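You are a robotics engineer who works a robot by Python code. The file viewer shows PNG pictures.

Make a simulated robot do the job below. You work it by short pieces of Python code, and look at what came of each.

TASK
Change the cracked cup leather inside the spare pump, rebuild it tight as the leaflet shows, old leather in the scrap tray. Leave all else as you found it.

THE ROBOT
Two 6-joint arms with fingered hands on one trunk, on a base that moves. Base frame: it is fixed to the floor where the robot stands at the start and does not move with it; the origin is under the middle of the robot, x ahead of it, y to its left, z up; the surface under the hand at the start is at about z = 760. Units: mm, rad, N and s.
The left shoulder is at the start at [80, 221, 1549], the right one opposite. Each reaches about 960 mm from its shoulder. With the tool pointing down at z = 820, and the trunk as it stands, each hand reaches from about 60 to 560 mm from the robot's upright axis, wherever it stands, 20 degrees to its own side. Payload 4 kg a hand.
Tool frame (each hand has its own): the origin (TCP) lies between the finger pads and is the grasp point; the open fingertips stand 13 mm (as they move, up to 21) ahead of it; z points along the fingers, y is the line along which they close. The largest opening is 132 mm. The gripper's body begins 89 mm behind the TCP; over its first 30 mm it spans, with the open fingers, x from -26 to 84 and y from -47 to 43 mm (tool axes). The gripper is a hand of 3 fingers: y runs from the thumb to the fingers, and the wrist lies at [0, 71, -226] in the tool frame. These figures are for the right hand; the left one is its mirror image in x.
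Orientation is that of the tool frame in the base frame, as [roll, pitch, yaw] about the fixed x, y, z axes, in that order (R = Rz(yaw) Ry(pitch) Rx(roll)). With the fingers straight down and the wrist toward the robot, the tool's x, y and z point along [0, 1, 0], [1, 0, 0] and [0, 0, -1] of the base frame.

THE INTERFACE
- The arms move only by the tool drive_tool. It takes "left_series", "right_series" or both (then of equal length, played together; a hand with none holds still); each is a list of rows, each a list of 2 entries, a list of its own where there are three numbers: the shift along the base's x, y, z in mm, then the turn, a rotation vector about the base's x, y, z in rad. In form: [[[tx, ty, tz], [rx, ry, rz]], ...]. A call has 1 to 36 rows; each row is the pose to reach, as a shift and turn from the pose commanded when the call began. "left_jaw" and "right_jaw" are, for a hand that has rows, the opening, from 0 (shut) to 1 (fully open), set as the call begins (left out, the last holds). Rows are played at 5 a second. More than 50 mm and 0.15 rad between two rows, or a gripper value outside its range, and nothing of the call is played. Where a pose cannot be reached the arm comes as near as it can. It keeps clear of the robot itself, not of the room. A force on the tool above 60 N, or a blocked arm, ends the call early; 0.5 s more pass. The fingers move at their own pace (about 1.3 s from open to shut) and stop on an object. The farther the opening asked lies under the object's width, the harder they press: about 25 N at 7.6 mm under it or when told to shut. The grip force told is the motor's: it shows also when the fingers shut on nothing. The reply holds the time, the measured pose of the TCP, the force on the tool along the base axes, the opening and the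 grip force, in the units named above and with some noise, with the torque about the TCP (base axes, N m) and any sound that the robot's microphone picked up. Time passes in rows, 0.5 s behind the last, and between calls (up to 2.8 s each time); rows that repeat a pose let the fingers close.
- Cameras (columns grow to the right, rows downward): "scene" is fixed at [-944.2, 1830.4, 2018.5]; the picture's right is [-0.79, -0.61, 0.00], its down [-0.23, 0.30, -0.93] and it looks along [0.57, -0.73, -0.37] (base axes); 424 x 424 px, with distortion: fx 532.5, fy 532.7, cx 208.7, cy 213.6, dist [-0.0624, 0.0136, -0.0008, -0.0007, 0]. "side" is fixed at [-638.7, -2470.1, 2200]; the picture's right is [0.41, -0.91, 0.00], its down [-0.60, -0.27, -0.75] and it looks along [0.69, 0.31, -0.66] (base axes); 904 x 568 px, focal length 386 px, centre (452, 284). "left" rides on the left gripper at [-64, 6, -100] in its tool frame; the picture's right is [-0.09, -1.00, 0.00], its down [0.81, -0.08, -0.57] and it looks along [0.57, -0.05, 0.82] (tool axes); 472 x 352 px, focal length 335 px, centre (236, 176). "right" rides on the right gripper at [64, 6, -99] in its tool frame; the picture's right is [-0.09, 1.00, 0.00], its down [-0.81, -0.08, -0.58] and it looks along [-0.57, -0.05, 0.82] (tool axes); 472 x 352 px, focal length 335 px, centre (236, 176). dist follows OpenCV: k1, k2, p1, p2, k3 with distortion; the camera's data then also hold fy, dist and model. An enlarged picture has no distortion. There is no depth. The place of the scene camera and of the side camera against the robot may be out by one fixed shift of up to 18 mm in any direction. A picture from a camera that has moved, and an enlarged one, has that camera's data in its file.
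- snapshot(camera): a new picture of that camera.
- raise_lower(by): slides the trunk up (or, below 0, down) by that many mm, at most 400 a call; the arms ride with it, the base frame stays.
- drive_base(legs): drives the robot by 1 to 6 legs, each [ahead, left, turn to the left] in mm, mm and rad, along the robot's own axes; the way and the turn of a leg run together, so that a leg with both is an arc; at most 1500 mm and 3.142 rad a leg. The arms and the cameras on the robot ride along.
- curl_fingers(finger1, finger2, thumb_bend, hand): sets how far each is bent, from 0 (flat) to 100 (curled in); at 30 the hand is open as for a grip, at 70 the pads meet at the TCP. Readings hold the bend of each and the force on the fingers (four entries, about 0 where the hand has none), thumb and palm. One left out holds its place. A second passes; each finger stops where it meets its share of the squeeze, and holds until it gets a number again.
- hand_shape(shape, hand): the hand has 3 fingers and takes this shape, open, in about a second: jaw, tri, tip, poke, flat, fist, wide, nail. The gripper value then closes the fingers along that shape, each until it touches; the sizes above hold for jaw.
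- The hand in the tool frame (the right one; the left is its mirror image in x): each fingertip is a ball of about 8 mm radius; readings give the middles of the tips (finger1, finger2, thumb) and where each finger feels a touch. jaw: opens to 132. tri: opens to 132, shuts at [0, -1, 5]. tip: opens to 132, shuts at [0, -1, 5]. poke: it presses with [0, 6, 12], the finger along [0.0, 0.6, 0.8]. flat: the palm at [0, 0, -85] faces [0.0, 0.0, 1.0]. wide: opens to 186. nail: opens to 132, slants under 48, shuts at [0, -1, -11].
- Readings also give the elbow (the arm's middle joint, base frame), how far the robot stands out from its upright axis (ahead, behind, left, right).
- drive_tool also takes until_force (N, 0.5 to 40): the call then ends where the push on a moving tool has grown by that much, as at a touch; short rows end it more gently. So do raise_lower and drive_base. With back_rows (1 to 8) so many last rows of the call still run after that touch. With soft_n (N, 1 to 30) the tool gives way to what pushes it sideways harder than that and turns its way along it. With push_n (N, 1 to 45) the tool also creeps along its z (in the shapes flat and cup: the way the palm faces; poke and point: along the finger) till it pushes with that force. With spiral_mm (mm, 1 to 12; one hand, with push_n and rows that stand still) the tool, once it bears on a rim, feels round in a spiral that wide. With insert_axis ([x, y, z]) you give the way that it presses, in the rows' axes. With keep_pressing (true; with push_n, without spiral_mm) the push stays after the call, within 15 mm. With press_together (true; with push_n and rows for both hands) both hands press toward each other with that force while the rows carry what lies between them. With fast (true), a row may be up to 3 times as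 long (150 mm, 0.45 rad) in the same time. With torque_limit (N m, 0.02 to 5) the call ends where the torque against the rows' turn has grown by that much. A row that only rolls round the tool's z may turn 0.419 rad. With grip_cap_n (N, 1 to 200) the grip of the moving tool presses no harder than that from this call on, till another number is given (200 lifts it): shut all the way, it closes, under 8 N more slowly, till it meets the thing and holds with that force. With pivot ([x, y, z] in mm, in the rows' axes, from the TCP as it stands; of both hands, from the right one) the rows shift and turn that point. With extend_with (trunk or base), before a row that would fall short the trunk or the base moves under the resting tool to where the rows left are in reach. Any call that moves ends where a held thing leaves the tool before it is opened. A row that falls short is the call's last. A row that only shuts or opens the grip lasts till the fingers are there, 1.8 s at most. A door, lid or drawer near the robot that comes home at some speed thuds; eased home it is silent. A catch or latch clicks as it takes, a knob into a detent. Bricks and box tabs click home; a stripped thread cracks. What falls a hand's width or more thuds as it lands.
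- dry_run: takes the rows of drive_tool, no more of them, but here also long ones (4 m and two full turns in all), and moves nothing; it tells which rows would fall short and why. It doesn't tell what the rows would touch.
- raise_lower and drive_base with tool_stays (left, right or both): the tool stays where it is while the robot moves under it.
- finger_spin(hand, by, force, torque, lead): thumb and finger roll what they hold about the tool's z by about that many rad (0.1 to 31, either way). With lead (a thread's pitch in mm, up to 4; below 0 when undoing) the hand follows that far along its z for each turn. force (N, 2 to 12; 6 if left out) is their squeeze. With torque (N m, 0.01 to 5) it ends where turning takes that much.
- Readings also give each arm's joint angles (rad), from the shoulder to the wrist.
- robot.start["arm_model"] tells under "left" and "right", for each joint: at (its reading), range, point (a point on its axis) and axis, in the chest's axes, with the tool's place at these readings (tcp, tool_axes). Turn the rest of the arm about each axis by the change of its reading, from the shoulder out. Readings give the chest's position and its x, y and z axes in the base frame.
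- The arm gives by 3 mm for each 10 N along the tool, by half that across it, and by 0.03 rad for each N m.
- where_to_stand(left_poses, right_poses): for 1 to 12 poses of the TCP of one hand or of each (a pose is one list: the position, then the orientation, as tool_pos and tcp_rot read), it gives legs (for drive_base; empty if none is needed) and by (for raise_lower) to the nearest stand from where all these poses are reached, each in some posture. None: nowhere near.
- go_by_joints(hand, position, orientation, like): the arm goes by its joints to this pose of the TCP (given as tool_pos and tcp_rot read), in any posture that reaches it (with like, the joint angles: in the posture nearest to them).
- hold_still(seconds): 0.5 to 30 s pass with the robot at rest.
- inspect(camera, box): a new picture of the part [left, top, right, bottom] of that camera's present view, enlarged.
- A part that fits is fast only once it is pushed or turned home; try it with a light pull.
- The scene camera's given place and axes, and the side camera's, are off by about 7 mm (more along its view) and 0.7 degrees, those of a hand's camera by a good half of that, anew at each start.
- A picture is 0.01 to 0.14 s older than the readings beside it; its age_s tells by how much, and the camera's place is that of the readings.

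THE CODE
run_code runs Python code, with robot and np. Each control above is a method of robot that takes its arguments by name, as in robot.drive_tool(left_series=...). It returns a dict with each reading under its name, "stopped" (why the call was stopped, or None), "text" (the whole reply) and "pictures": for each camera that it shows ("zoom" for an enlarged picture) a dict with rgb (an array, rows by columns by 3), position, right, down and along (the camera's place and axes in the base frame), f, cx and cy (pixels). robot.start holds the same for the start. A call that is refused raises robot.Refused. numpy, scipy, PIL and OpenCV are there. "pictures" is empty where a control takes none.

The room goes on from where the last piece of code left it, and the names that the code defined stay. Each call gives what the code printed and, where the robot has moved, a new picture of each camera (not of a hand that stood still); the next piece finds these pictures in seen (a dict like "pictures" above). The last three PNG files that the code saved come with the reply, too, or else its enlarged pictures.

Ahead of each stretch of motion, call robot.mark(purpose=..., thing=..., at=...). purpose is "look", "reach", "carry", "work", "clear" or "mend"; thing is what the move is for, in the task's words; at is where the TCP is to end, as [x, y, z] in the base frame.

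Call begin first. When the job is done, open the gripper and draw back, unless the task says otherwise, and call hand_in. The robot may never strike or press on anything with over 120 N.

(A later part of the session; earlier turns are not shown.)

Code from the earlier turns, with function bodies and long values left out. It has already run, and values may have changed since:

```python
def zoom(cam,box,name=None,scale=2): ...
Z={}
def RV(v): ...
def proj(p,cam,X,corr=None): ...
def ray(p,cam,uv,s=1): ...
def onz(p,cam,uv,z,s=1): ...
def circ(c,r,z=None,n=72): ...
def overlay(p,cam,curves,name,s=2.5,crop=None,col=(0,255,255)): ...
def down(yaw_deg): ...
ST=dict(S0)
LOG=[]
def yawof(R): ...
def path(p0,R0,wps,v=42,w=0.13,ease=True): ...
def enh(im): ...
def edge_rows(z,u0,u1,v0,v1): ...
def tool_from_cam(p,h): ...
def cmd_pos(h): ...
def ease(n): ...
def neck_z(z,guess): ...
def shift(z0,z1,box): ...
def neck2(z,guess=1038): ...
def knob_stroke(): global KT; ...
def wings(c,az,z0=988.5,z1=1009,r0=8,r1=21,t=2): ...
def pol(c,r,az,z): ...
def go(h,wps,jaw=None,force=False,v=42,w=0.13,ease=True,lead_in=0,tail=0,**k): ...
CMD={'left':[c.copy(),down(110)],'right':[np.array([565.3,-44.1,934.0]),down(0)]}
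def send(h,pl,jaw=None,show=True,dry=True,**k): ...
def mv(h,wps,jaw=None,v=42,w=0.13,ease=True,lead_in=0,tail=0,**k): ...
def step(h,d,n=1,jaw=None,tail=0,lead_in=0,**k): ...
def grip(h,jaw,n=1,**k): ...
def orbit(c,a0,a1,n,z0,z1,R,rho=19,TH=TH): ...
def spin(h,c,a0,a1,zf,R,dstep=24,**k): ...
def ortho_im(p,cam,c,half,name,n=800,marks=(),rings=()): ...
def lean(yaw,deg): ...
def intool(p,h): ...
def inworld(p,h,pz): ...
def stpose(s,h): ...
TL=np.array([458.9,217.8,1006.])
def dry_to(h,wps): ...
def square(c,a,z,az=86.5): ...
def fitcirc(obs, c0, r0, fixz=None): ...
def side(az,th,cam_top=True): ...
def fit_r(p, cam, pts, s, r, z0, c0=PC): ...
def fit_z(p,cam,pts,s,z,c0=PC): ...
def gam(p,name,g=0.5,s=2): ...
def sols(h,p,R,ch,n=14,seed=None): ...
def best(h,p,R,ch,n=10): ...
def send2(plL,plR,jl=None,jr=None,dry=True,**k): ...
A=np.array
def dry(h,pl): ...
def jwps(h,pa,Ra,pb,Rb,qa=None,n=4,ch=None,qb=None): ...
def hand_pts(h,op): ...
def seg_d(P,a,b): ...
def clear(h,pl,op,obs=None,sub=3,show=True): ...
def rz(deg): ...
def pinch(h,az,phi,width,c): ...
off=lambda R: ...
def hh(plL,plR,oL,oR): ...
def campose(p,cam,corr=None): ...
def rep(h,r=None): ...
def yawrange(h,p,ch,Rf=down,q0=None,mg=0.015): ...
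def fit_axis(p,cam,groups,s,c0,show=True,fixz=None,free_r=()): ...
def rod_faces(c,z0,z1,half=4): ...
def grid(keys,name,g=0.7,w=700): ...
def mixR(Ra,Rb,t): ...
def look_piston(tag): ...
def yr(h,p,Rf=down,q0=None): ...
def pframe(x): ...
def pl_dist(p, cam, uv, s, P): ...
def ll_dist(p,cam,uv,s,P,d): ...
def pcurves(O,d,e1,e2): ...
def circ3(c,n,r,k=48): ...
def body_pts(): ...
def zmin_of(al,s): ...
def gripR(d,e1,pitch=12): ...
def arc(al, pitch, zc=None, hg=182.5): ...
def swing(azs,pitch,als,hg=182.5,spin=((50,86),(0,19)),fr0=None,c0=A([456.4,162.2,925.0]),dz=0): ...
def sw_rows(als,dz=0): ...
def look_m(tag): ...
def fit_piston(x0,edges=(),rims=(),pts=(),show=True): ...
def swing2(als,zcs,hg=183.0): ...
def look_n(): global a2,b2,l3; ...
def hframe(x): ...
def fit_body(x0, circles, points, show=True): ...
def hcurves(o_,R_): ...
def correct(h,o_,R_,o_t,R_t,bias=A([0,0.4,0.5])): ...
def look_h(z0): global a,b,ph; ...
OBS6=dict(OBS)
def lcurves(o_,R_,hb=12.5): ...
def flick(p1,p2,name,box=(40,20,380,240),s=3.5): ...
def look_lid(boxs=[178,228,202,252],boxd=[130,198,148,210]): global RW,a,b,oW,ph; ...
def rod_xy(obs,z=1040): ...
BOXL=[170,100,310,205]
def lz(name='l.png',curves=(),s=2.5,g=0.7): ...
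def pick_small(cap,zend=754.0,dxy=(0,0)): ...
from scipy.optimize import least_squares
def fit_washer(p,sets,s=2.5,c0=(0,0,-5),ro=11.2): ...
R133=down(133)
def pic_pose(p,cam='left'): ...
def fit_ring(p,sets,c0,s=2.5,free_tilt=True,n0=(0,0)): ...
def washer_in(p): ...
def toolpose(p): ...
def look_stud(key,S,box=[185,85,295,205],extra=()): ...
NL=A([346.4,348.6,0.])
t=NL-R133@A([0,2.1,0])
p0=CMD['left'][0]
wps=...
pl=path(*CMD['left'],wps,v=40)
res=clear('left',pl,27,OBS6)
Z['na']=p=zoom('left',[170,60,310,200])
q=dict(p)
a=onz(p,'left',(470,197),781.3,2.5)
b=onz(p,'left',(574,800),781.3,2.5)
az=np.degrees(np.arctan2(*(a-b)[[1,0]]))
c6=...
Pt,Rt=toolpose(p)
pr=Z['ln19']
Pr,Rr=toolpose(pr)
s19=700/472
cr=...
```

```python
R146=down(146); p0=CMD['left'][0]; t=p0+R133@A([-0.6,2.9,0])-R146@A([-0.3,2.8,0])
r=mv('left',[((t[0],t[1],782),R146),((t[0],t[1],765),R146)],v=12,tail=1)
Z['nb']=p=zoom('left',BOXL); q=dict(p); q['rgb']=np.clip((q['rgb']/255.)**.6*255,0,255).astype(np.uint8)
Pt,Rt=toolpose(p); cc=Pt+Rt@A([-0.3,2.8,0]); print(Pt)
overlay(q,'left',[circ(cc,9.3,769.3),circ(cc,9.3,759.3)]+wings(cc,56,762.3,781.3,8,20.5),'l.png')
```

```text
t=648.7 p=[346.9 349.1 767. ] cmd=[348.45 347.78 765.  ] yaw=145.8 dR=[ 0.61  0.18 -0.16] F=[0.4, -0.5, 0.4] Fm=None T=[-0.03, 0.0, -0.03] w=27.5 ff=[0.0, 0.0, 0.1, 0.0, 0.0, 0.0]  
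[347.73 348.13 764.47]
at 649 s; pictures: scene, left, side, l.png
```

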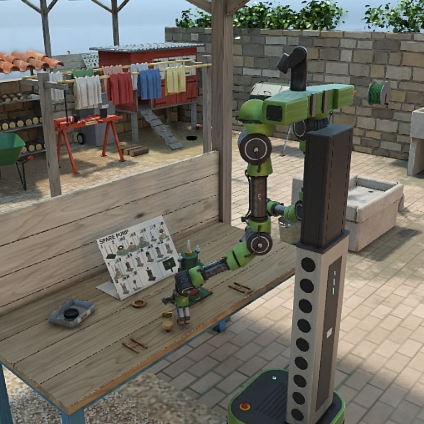

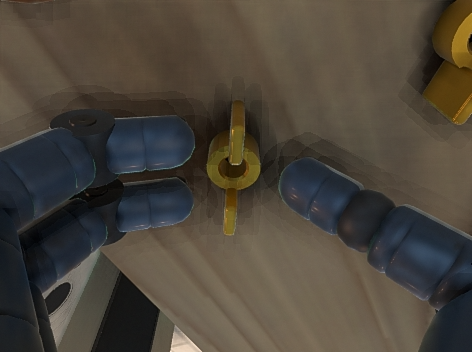

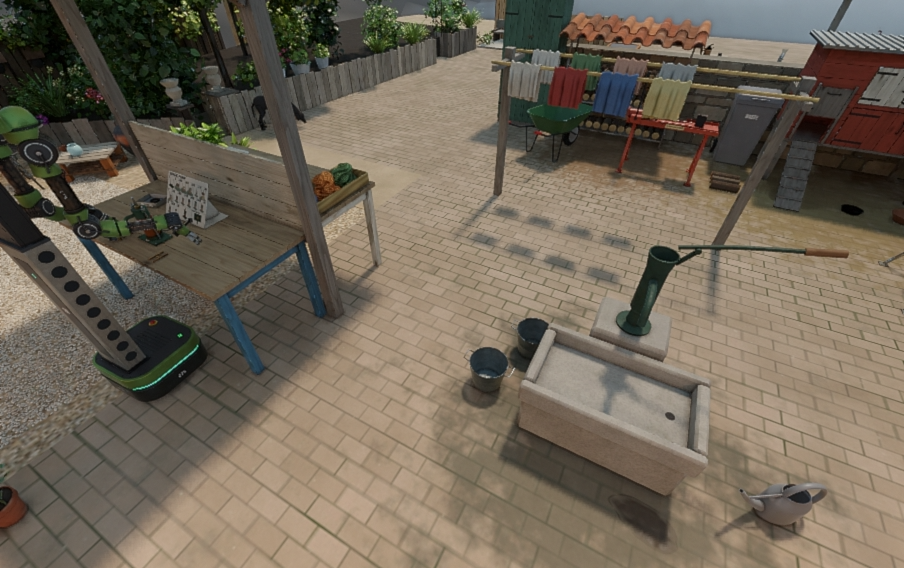

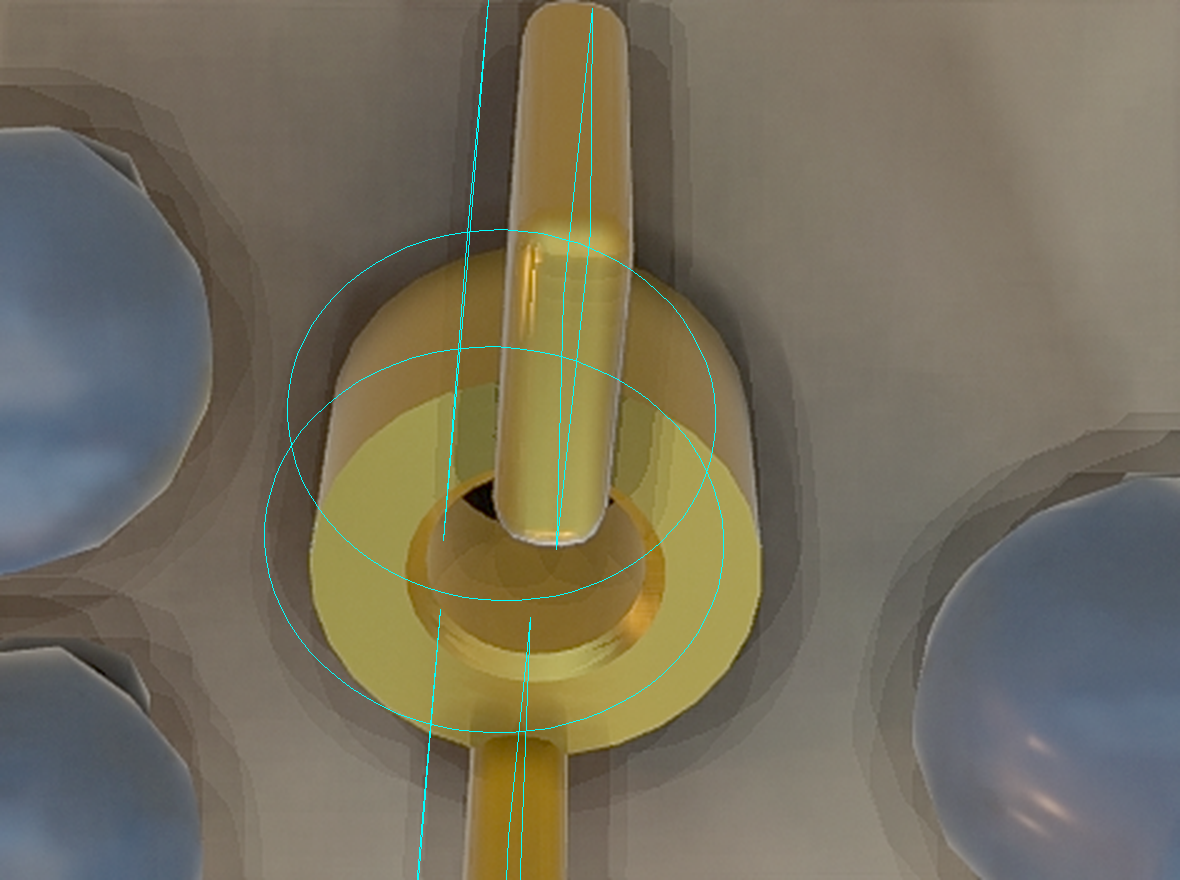

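```python
r=pick_small(9,zend=752.0,dxy=(0.8,-1.3))
assert 6<ST['left_grip_width']<13 and ST['left_finger forces'][4]>3
robot.mark(purpose='carry',thing='left wing nut',at=[460,217,989])
r=step('left',(0,0,32),n=4); rep('left')
Z['nc']=zoom('left',[180,110,300,230]); gam(Z['nc'],'l.png',0.6,2.5)
```

```text
t=649.9 p=[349.2 347.  758.2] cmd=[349.29 346.5  758.67] yaw=145.8 dR=[ 0.38  0.06 -0.22] F=[-0.2, -1.2, 0.1] Fm=None T=[-0.02, -0.01, 0.02] w=27.5 ff=[0.0, 0.0, 0.1, 0.1, 0.7, 0.0] STOP stopped in row 4 (left hand): the force on the tool changed by as much 
t=652.3 p=[350.  347.2 757. ] cmd=[349.33 346.37 756.38] yaw=145.8 dR=[ 0.64  0.02 -0.22] F=[0.5, -0.8, 3.4] Fm=[-0.35, 0.2, 3.01] T=[0.02, 0.05, 0.02] w=10.5 ff=[5.2, 4.7, 0.0, 0.0, 8.0, 0.0]  
[[-11.8, 13.5, -11.4], [12.4, 13.2, -10.8], [0.4, -12.9, -13.0]] [[-6.8, 8.3, -8.5], [6.7, 8.0, -7.6], [-0.7, -6.2, -12.7]]
t=653.6 p=[349.  345.9 788.4] cmd=[349.33 346.37 788.38] yaw=145.7 dR=[ 0.64  0.23 -0.27] F=[1.0, -0.3, 0.0] Fm=None T=[0.01, 0.03, 0.01] w=10.4 ff=[5.0, 4.5, 0.0, 0.1, 6.5, 0.0]  
{'bend': [72.0, 72.0, 54.0], 'finger forces': [5.0, 4.5, 0.0, 0.1, 6.5, 0.0], 'fingertips': [[-11.8, 13.5, -11.4], [12.4, 13.2, -10.8], [0.3, -12.5, -13.2]], 'touch': [[-6.7, 9.2, -8.5], [6.9, 8.8, -8.1], [-0.4, -6.3, -13.3]], 'gripper_force': 8.2}
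at 654 s; pictures: scene, left, side, l.png
```

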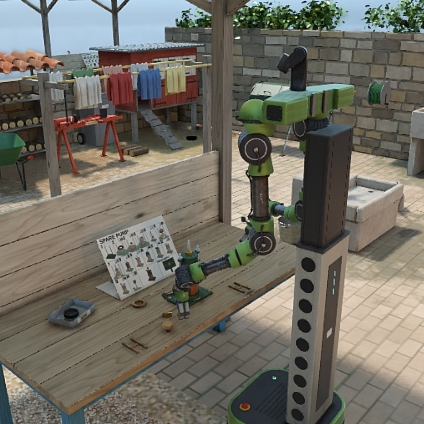

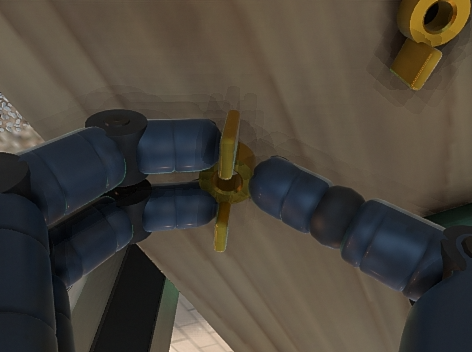

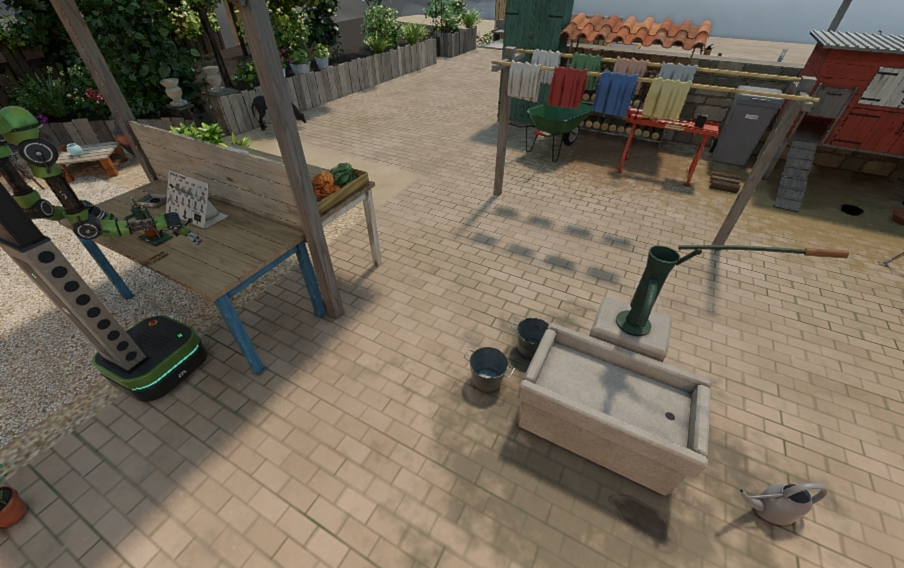

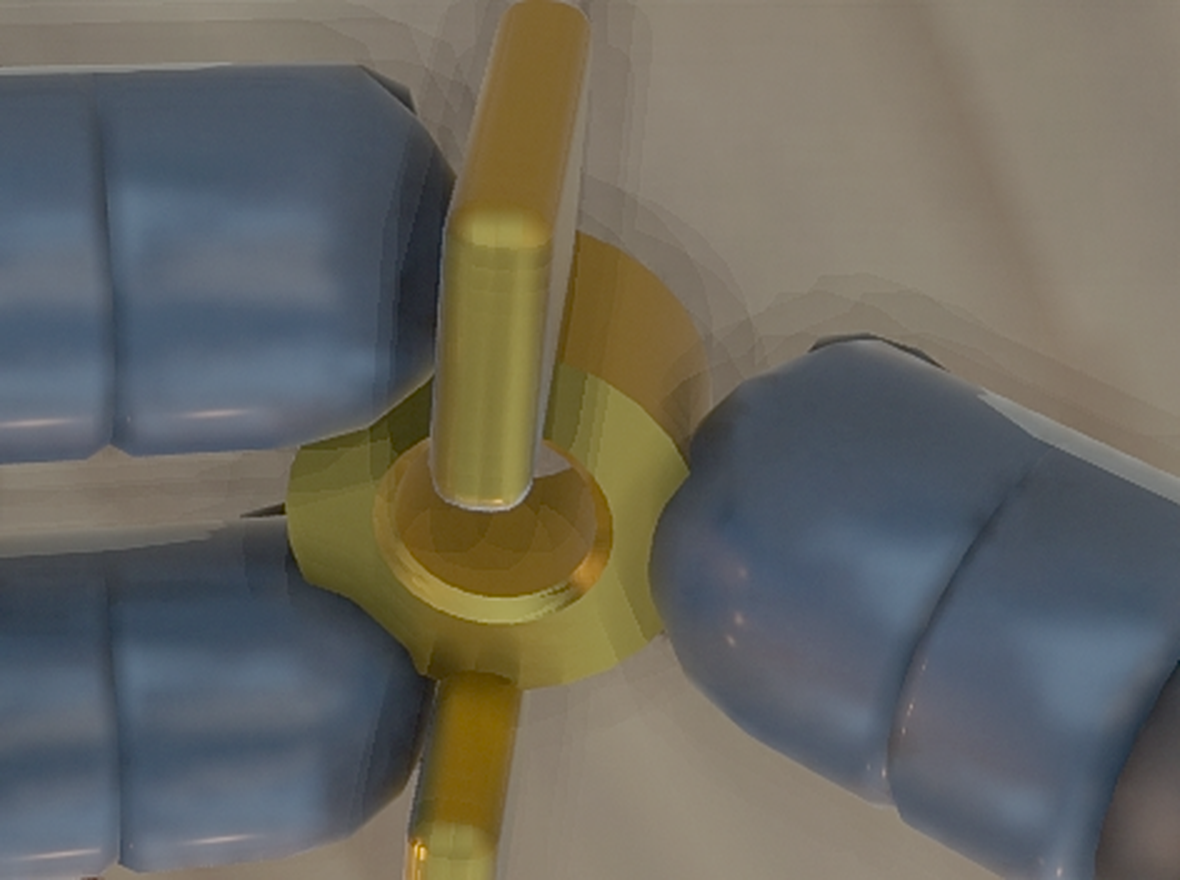

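```python
p=Z['nb']
sb={(9.2,0):[(311,560),(762,570),(325,490),(370,430),(450,392),(720,450),(335,660),(400,720),(465,745),(570,754),(660,725),(730,660)],
(5.2,0):[(407,575),(665,575),(430,635),(480,670),(540,682),(600,668),(650,620),(440,505),(630,505)],
(9.2,10):[(500,250),(420,280),(360,340),(335,390),(640,266),(700,310),(740,375)]}
Pt,Rt=toolpose(p); cb,nb_=fit_ring(p,sb,Pt+Rt@A([1,1,-5])); print(Rt.T@(cb-Pt))
p=Z['nc']; Pt,Rt=toolpose(p)
sc={(9.2,0):[(288,480),(288,530),(300,578),(520,690),(570,683),(620,662),(662,632),(690,470),(660,425),(610,383),(560,364),(300,447)],
(5.2,0):[(375,510),(385,560),(430,607),(500,623),(565,608),(605,565),(612,520),(590,470),(390,465)],
(9.2,10):[(578,232),(620,250),(670,290),(705,350),(710,400)]}
c7,n7=fit_ring(p,sc,Pt+Rt@A([0,3,-12])); print('top',Rt.T@(c7-Pt),'n',Rt.T@n7,'bottom',Rt.T@(c7-n7*10-Pt))
def wings3(c,n,u,z0=-7,z1=12,r0=8,r1=20.3,t=2):
    u=u-n*(u@n); u/=np.linalg.norm(u); v=np.cross(n,u)
    return [A([c+sg*u*r_+v*tt+n*z for r_,z in((r0,z0),(r1,z0),(r1,z1),(r0,z1),(r0,z0))]) for sg in(1,-1) for tt in(t,-t)]
q=dict(p); q['rgb']=np.clip((q['rgb']/255.)**.6*255,0,255).astype(np.uint8)
overlay(q,'left',[circ3(c7,n7,9.2),circ3(c7-n7*10,n7,9.2),circ3(c7,n7,5.2)]+wings3(c7,n7,Rt[:,0]),'l.png')
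```

```text
rms 3.12 c [347.01 348.98 770.99] n [-0.01 -0.02  1.  ] tilt 1.6
[-0.35  1.11 -6.51]
rms 2.53 c [347.68 348.37 802.18] n [-0.07 -0.01  1.  ] tilt 4.1
top [ -0.49   3.1  -14.54] n [ 0.04  0.06 -1.  ] bottom [-0.88  2.5  -4.57]
at 654 s; pictures: l.png
```

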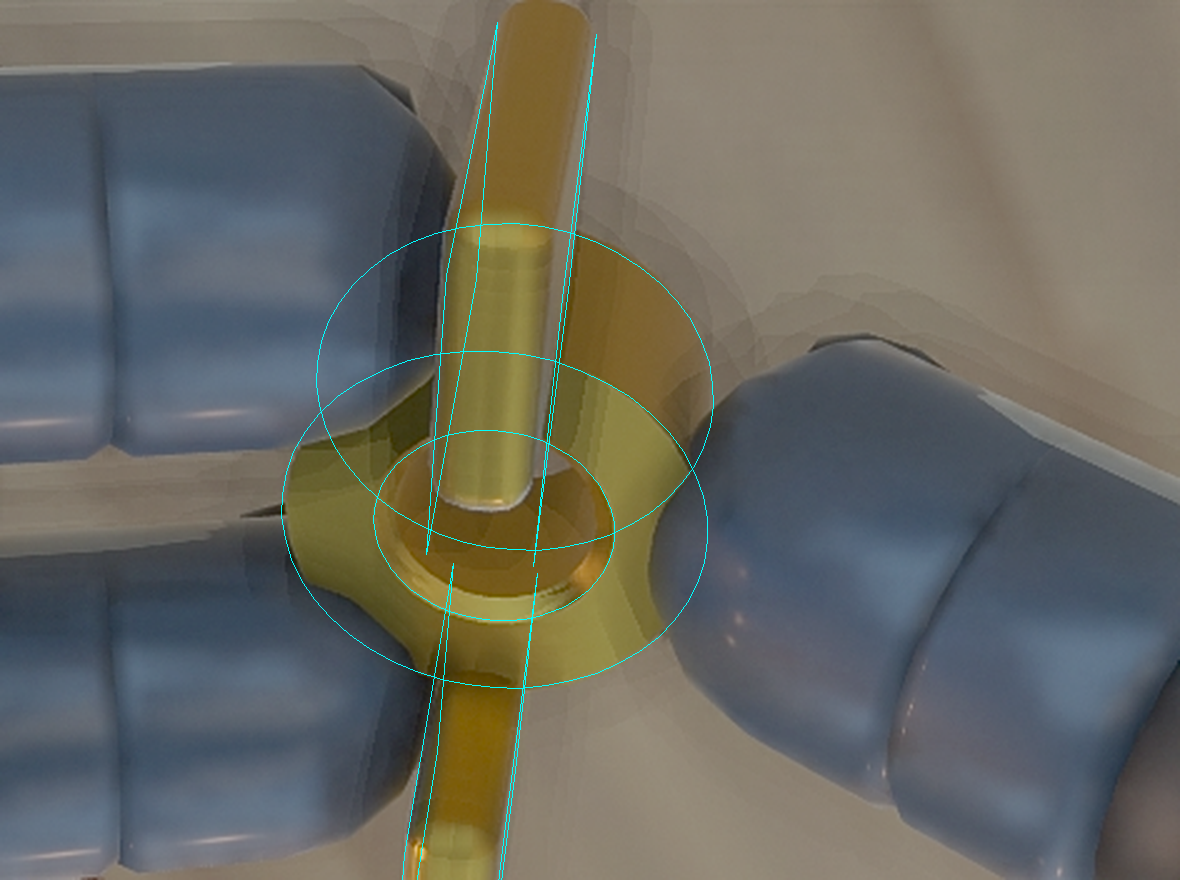

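```python
def upright(nt,yaw):
    R0=down(yaw); n=R0@A(nt,float); n/=np.linalg.norm(n); ax=np.cross(n,[0,0,1.]); return RV(ax)@R0
nt=A([0.025,0.065,-1]); Rn=upright(nt,133); nbot=A([-0.2,2.45,-3.5])
print(Rn@nt)
o,Rc=campose(p,'left'); NC=(Rc.T@(c7-o)*9.3/9.2,Rc.T@n7)
S=A([459.9,218.6,1030.]); tgt=S-Rn@nbot; print(tgt)
wps=[((362,343,850),down(144)),((430,320,975),upright(nt*[.6,.6,1],137)),((460,255,1030),Rn),(tgt,Rn)]
pl=path(*CMD['left'],wps,v=36); print(len(pl),dry('left',pl)); res=clear('left',pl,12,OBS6)
r=mv('left',wps,v=36,tail=1); rep('left')
def nut_in(p):
    o,Rc=campose(p,'left'); return o+Rc@NC[0],Rc@NC[1]
def look_nut(key,S,box=[180,75,300,205]):
    Z[key]=p=zoom('left',box); q=dict(p); q['rgb']=np.clip((q['rgb']/255.)**.7*255,0,255).astype(np.uint8)
    cw,nw=nut_in(p); print('held top',cw,'bottom',cw-10*nw,nw,'tool',toolpose(p)[0])
    overlay(q,'left',[circ3(cw,nw,9.3),circ(S,3,1006),circ(S,4,1004),circ(S,11.2,986.3)],'l.png'); return p
p=look_nut('nd',TL)
```

```text
[-0.  0.  1.]
[ 461.2   216.78 1026.35]
12 ok
{'TL': (7.8, 10), 'TR': (87.0, 11), 'rod': (27.0, 11), 'spout': (75.6, 11), 'spout2': (97.3, 11), 'head': (46.3, 11)} zmin 780.8
t=656.6 p=[ 460.9  215.3 1027.6] cmd=[ 461.2   216.78 1026.35] yaw=133.0 dR=[ 0.55 -0.03  0.07] F=[0.0, 0.4, -0.4] Fm=None T=[-0.02, -0.03, -0.03] w=8.5 ff=[6.4, 4.9, 0.1, 0.1, 6.8, 0.0]  
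{'bend': [72.0, 73.0, 55.0], 'finger forces': [6.4, 4.9, 0.1, 0.1, 6.8, 0.0], 'fingertips': [[-11.8, 13.5, -11.4], [11.7, 11.2, -10.6], [-0.2, -11.3, -12.2]], 'touch': [[-7.0, 8.2, -9.3], [7.3, 8.6, -9.4], [-1.8, -6.2, -11.4]], 'gripper_force': 9.0}
held top [ 458.94  217.86 1041.19] bottom [ 459.02  218.11 1031.19] [-0.01 -0.03  1.  ] tool [ 460.34  216.32 1027.38]
at 657 s; pictures: scene, left, side, l.png
```

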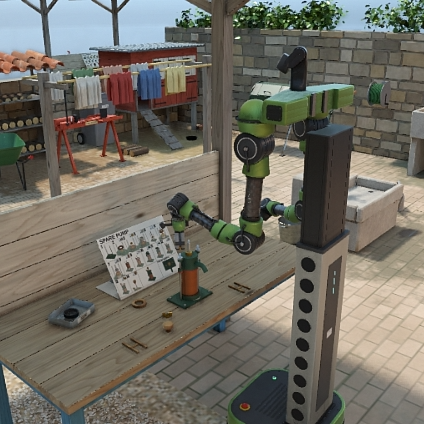

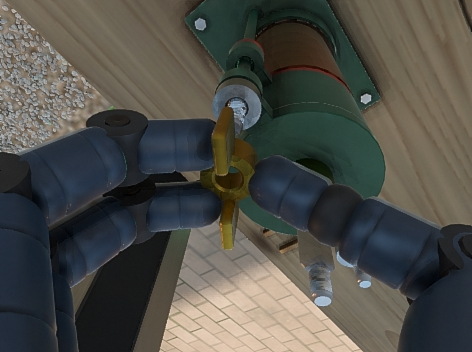

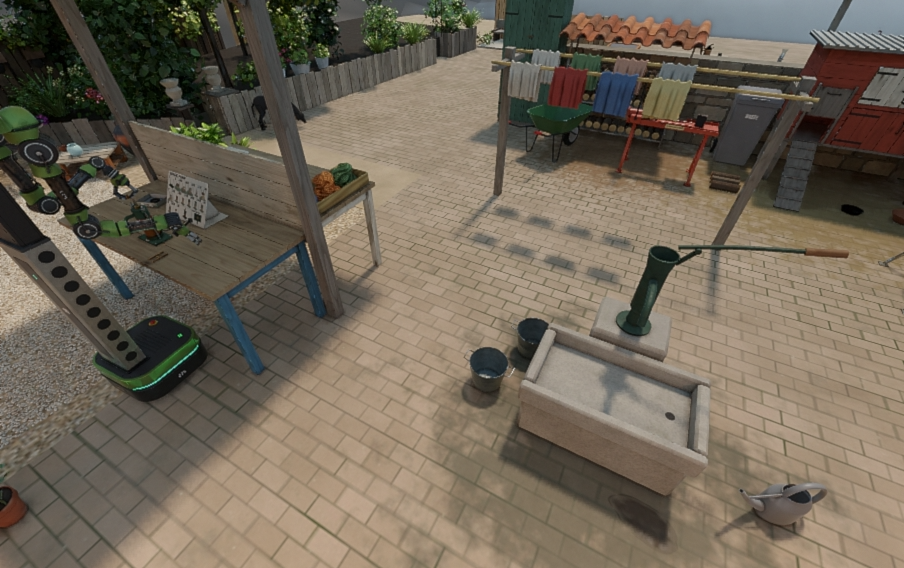

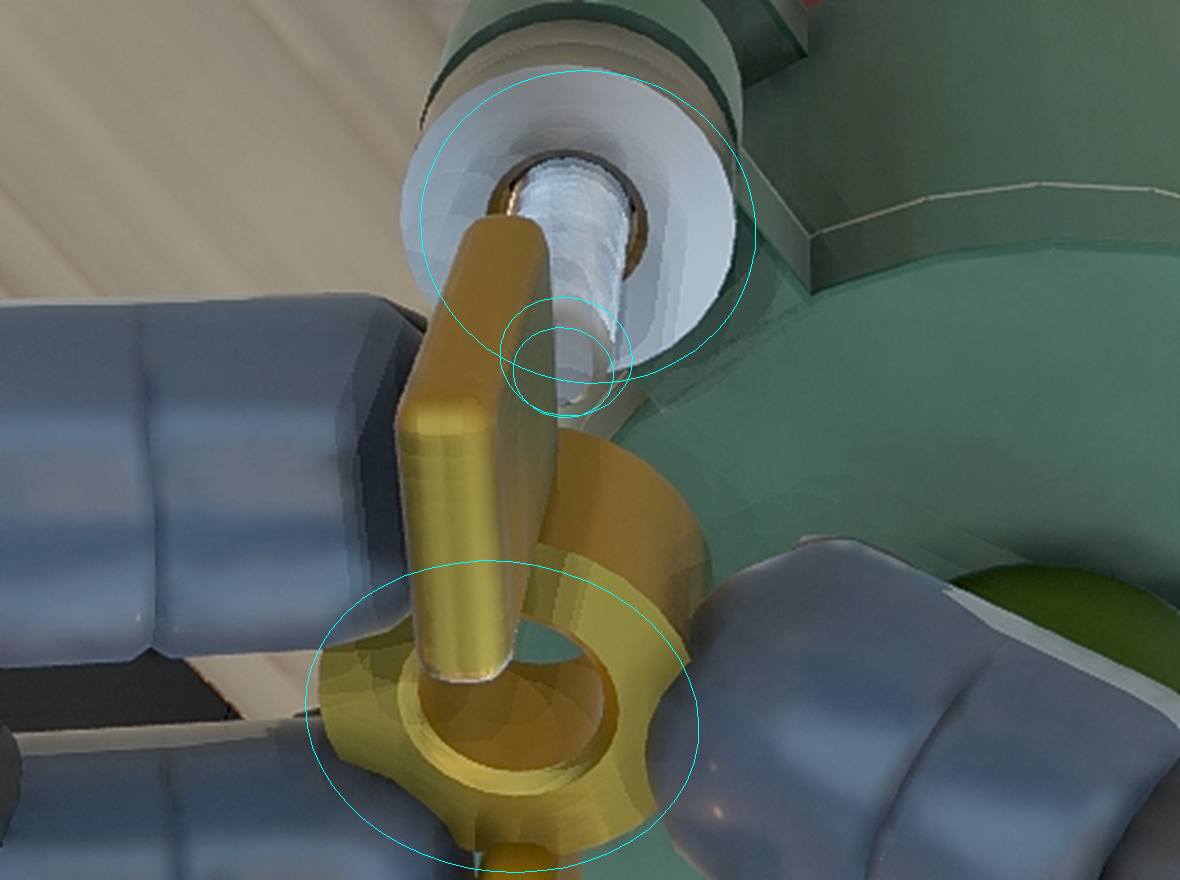

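```python
def fit_nut(p,sets,wpts,c0,az0,s=2.5,WP=None,w=2.0):
    def model(x):
        n=A([x[3],x[4],1.]); n/=np.linalg.norm(n); u=A([np.cos(x[5]),np.sin(x[5]),0]); u-=n*(u@n); u/=np.linalg.norm(u); return x[:3],n,u
    def res(x):
        c,n,u=model(x); out=[]
        for (r,d),pts in sets.items():
            cv=proj(p,'left',circ3(c-n*d,n,r,k=1440))*s
            for q in pts: out.append(np.min(np.linalg.norm(cv-A(q),axis=1)))
        for (r,z),q in wpts: out+=list(w*(proj(p,'left',c+u*r+n*z)*s-A(q)))
        return A(out)
    x0=A([*c0,0,0,np.radians(az0)]); E=np.diag([.03,.03,.03,.002,.002,.002])
    sol=least_squares(lambda d:res(x0+d),np.zeros(6),x_scale=[1,1,1,.05,.05,.05],jac=lambda d:np.stack([(res(x0+d+e)-res(x0+d-e))/(2*np.linalg.norm(e)) for e in E],1))
    c,n,u=model(x0+sol.x); print('rms',np.sqrt(np.mean(sol.fun**2)).round(2),'c',c,'n',n.round(3),'tilt',np.degrees(np.arccos(n[2])).round(1),'az',np.degrees((x0+sol.x)[5]).round(1)); return c,n,u
# calibrate the wing points on the upright nut
pb=Z['nb']; sb2={(9.3 if k[0]>9 else 5.25,k[1]):v for k,v in sb.items()}
cb,_=fit_ring(pb,sb2,cb,free_tilt=False); ub=A([np.cos(np.radians(56)),np.sin(np.radians(56)),0]); WP=[]
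for uv in [(570,238),(578,10),(553,535)]:
    o,d=ray(pb,'left',uv,2.5)
    if uv[1]==10: # outer edge r known
        t=(19.6-(o-cb)@ub)/(d@ub)
    else: t=(cb[2]+(11.3 if uv[1]>300 else 11.3)-o[2])/d[2]
    X=o+t*d-cb; WP.append((X@ub,X[2])); print(X@ub,X[2],X@np.cross([0,0,1],ub))
p=Z['nd']; Pt,Rt=toolpose(p)
sd={(9.3,0):[(321,648),(319,690),(325,730),(338,758),(560,855),(610,840),(650,820),(690,660),(660,610),(610,570),(540,542)],
(5.25,0):[(397,700),(410,745),(450,780),(510,797),(570,785),(610,750),(619,715),(605,665),(570,630),(520,613),(415,650)],
(9.3,10):[(560,428),(610,440),(660,475),(700,530),(712,580)]}
c8,n8,u8=fit_nut(p,sd,list(zip(WP,[(445,420),(505,222),(463,672)])),nut_in(p)[0],45)
print('tool top',Rt.T@(c8-Pt),'n',Rt.T@n8,'bottom world',c8-10*n8)
cw,_=fit_ring(p,{(11.2,0):[(401,215),(420,135),(480,82),(565,65),(650,88),(710,140),(736,215),(720,295),(670,350),(625,370),(425,290)]},A([459,218,986.3]),free_tilt=False)
print(onz(p,'left',(568,218),986.3,2.5), onz(p,'left',(548,362),1006,2.5))
q=dict(p); q['rgb']=np.clip((q['rgb']/255.)**.6*255,0,255).astype(np.uint8)
overlay(q,'left',[circ3(c8,n8,9.3),circ3(c8-n8*10,n8,9.3),circ3(c8,n8,5.25),circ(cw,11.2),circ(cw+A([.5,.4,0]),3,cw[2]+19.7)]+wings3(c8,n8,u8),'l.png')
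```

```text
rms 3.76 c [346.71 348.48 769.96] n [0. 0. 1.] tilt 0.0
20.792978894147453 11.299999999999955 0.3993017106967789
19.59999999999998 -11.030502082682347 0.20262487240393304
9.164809018653244 11.299999999999955 -0.06267292238174915
rms 4.09 c [ 459.57  218.16 1040.39] n [0.02 0.03 1.  ] tilt 1.9 az 51.2
tool top [ -0.48   2.81 -12.85] n [-0.02  0.08 -1.  ] bottom world [ 459.38  217.89 1030.4 ]
rms 1.86 c [458.3  219.09 986.58] n [0. 0. 1.] tilt 0.0
[458.64 219.48 986.3 ] [ 458.7   218.94 1006.  ]
at 657 s; pictures: l.png
```

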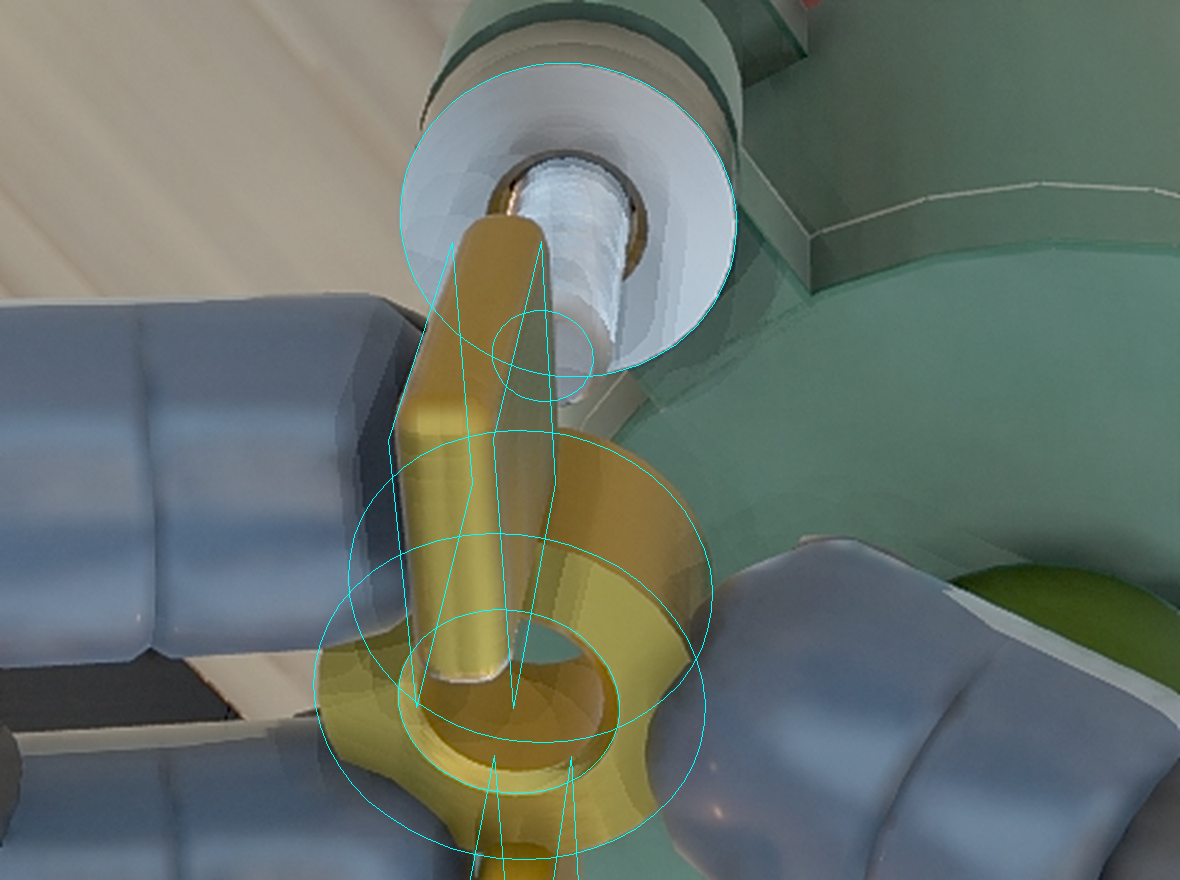

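```python
p0,R0=CMD['left']; p1=p0+A([-0.5,1.3,0])
zs=[1018,1010,1006,1003,1000,997,994,991,988,986]
r=send('left',[(A([p1[0],p1[1],z]),R0) for z in zs],until_force=3.0); rep('left')
Z['ne']=zoom('left',[175,100,305,230]); gam(Z['ne'],'l.png',0.7,2.5)
```

```text
t=658.5 p=[ 460.1  217.1 1003.6] cmd=[ 460.71  218.06 1003.94] yaw=133.0 dR=[ 0.55 -0.03  0.07] F=[-1.3, -1.5, -1.4] Fm=None T=[0.0, 0.0, 0.01] w=8.4 ff=[6.4, 6.0, 0.1, 0.0, 6.9, 0.1] STOP stopped in row 6 (left hand): the force on the tool changed by as much 
{'bend': [72.0, 73.0, 55.0], 'finger forces': [6.4, 6.0, 0.1, 0.0, 6.9, 0.1], 'fingertips': [[-11.8, 13.5, -11.4], [11.7, 11.2, -10.6], [-0.2, -11.3, -12.2]], 'touch': [[-7.1, 9.1, -9.6], [6.2, 7.0, -8.8], [-2.2, -6.4, -12.3]], 'gripper_force': 7.6}
at 659 s; pictures: scene, left, side, l.png
```

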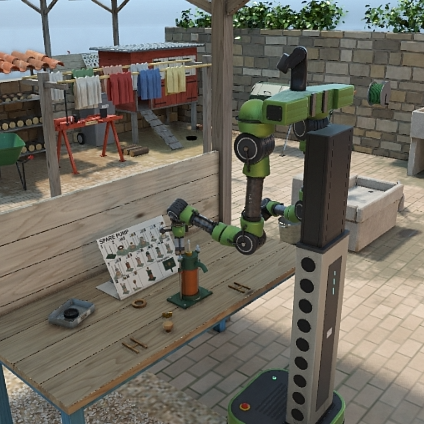

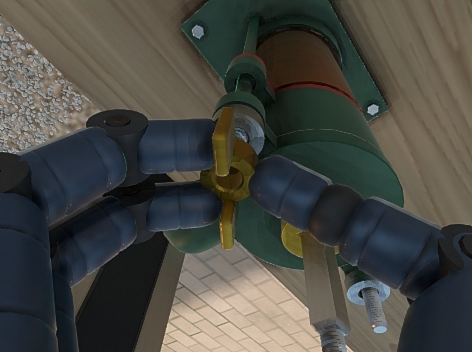

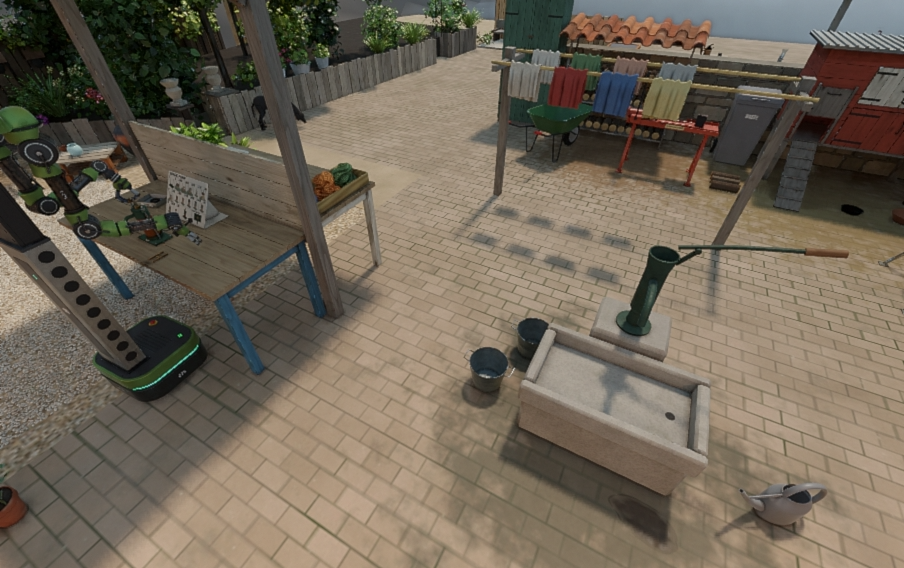

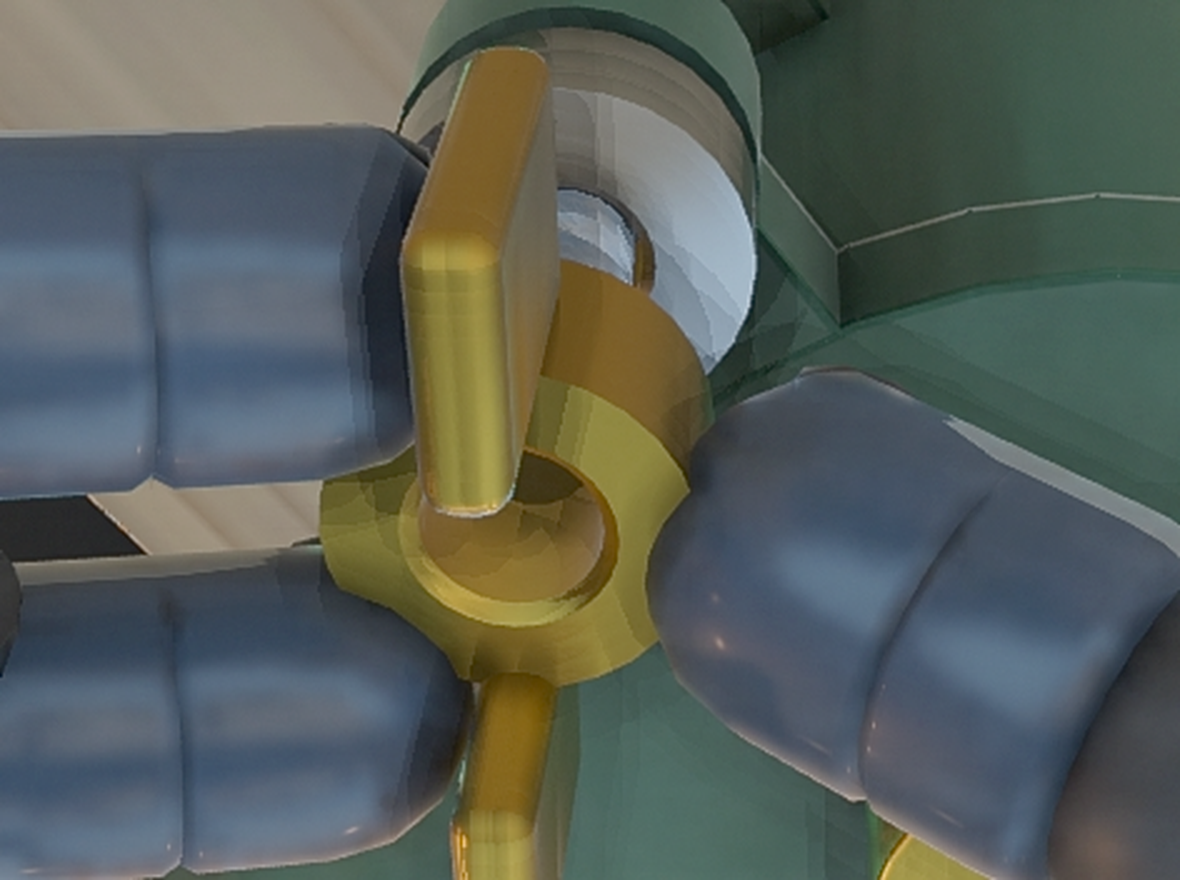

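```python
p=Z['ne']; Pt,Rt=toolpose(p)
se={(9.3,0):[(322,482),(319,520),(326,565),(338,590),(560,686),(610,672),(657,642),(690,490),(660,445),(610,402),(542,374)],
(5.25,0):[(398,530),(412,577),(452,612),(512,628),(570,616),(610,582),(619,545),(605,497),(570,462),(525,445),(416,483)],
(9.3,10):[(561,260),(610,272),(660,307),(700,362),(712,412)]}
c9,n9,u9=fit_nut(p,se,list(zip(WP,[(452,253),(510,55),(468,505)])),nut_in(p)[0],50)
print('bottom',c9-10*n9,Pt)
cw,_=fit_ring(p,{(11.2,0):[(555,88),(620,95),(680,125),(730,180),(755,250),(748,315),(712,373)],(11.2,7.8):[(540,28),(600,28),(660,48),(720,100),(750,165),(440,75),(402,132)]},A([459,218,986.3]),free_tilt=False)
cw2,_=fit_ring(p,{(11.2,0):[(555,88),(620,95),(680,125),(730,180),(755,250),(748,315),(712,373)],(5.7,0):[(560,187),(610,198),(645,232),(655,270)]},A([459,218,986.3]),free_tilt=False)
Z['nf']=p2=zoom('left',[205,130,270,200]); q=dict(p2); q['rgb']=np.clip((q['rgb']/255.)**.45*255,0,255).astype(np.uint8)
st=cw+A([.5,.4,19.7])
overlay(q,'left',[circ3(c9-n9*10,n9,4.3),circ(st,3)],'l.png'); print(LOG[-1]['left_contact_force'],LOG[-1]['left_torque'])
```

```text
rms 3.94 c [ 460.25  219.47 1014.35] n [0.02 0.03 1.  ] tilt 1.9 az 50.4
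bottom [ 460.06  219.19 1004.36] [ 461.18  217.75 1001.58]
rms 1.82 c [459.45 218.24 985.86] n [0. 0. 1.] tilt 0.0
rms 2.99 c [460.69 219.76 990.05] n [0. 0. 1.] tilt 0.0
[-1.3, -1.5, -1.4] [0.0, 0.0, 0.01]
at 659 s; pictures: l.png
```

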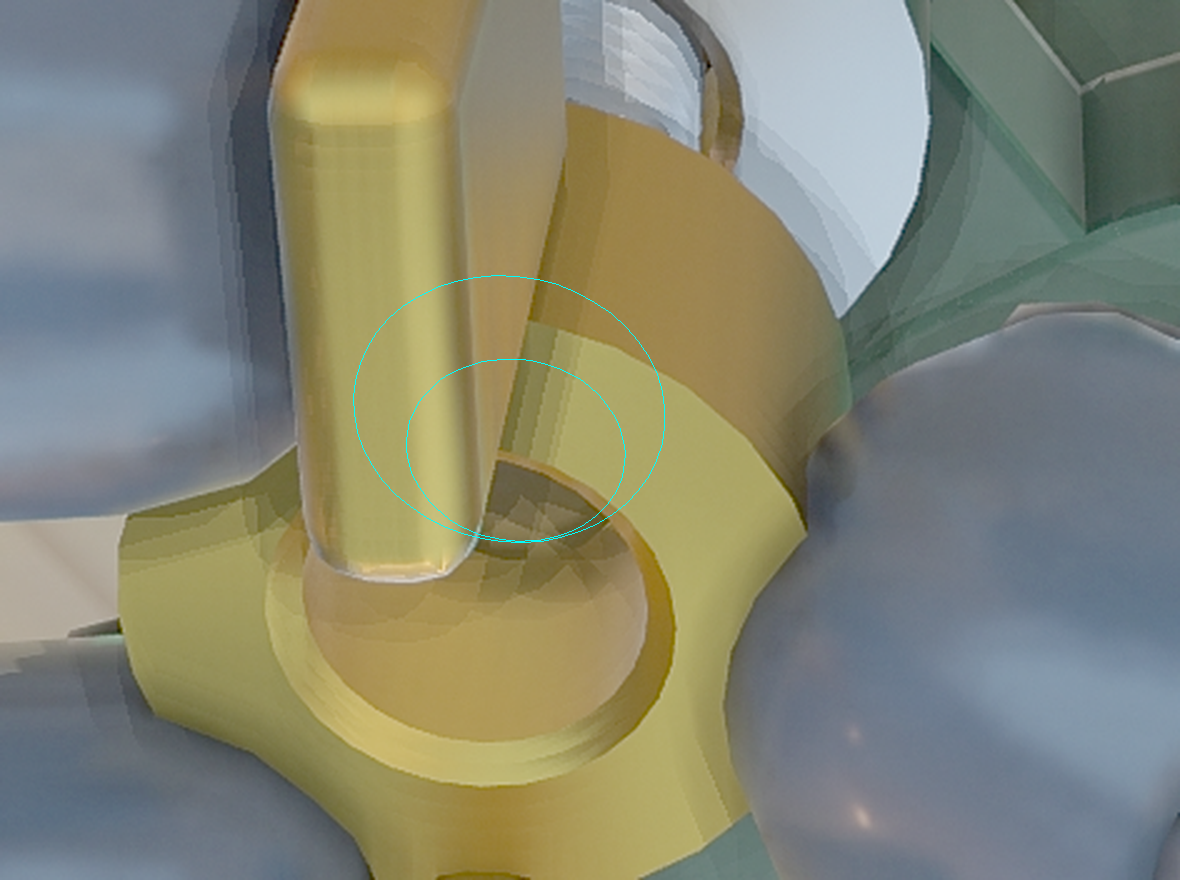

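```python
p0,R0=CMD['left']; p1=p0+A([-0.6,-1.0,0])
zs=[1003,1001,999,996,993,990,988,986]
r=send('left',[(A([p1[0],p1[1],z]),R0) for z in zs],until_force=4.0); rep('left')
Z['ng']=zoom('left',[175,100,305,230]); gam(Z['ng'],'l.png',0.7,2.5)
```

```text
t=660.6 p=[461.1 217.4 990.6] cmd=[460.12 217.08 991.17] yaw=133.0 dR=[ 0.55 -0.03  0.07] F=[0.2, 0.2, -0.4] Fm=None T=[0.02, -0.04, -0.02] w=8.5 ff=[7.5, 5.3, 0.0, 0.0, 6.6, 0.0] STOP stopped in row 8 (left hand): the force on the tool changed by as much 
{'bend': [72.0, 73.0, 55.0], 'finger forces': [7.5, 5.3, 0.0, 0.0, 6.6, 0.0], 'fingertips': [[-11.8, 13.5, -11.4], [11.7, 11.2, -10.6], [0.3, -13.3, -11.9]], 'touch': [[-7.4, 7.9, -7.8], [6.5, 6.6, -9.8], [-2.3, -6.6, -12.5]], 'gripper_force': 7.8}
at 661 s; pictures: scene, left, side, l.png
```

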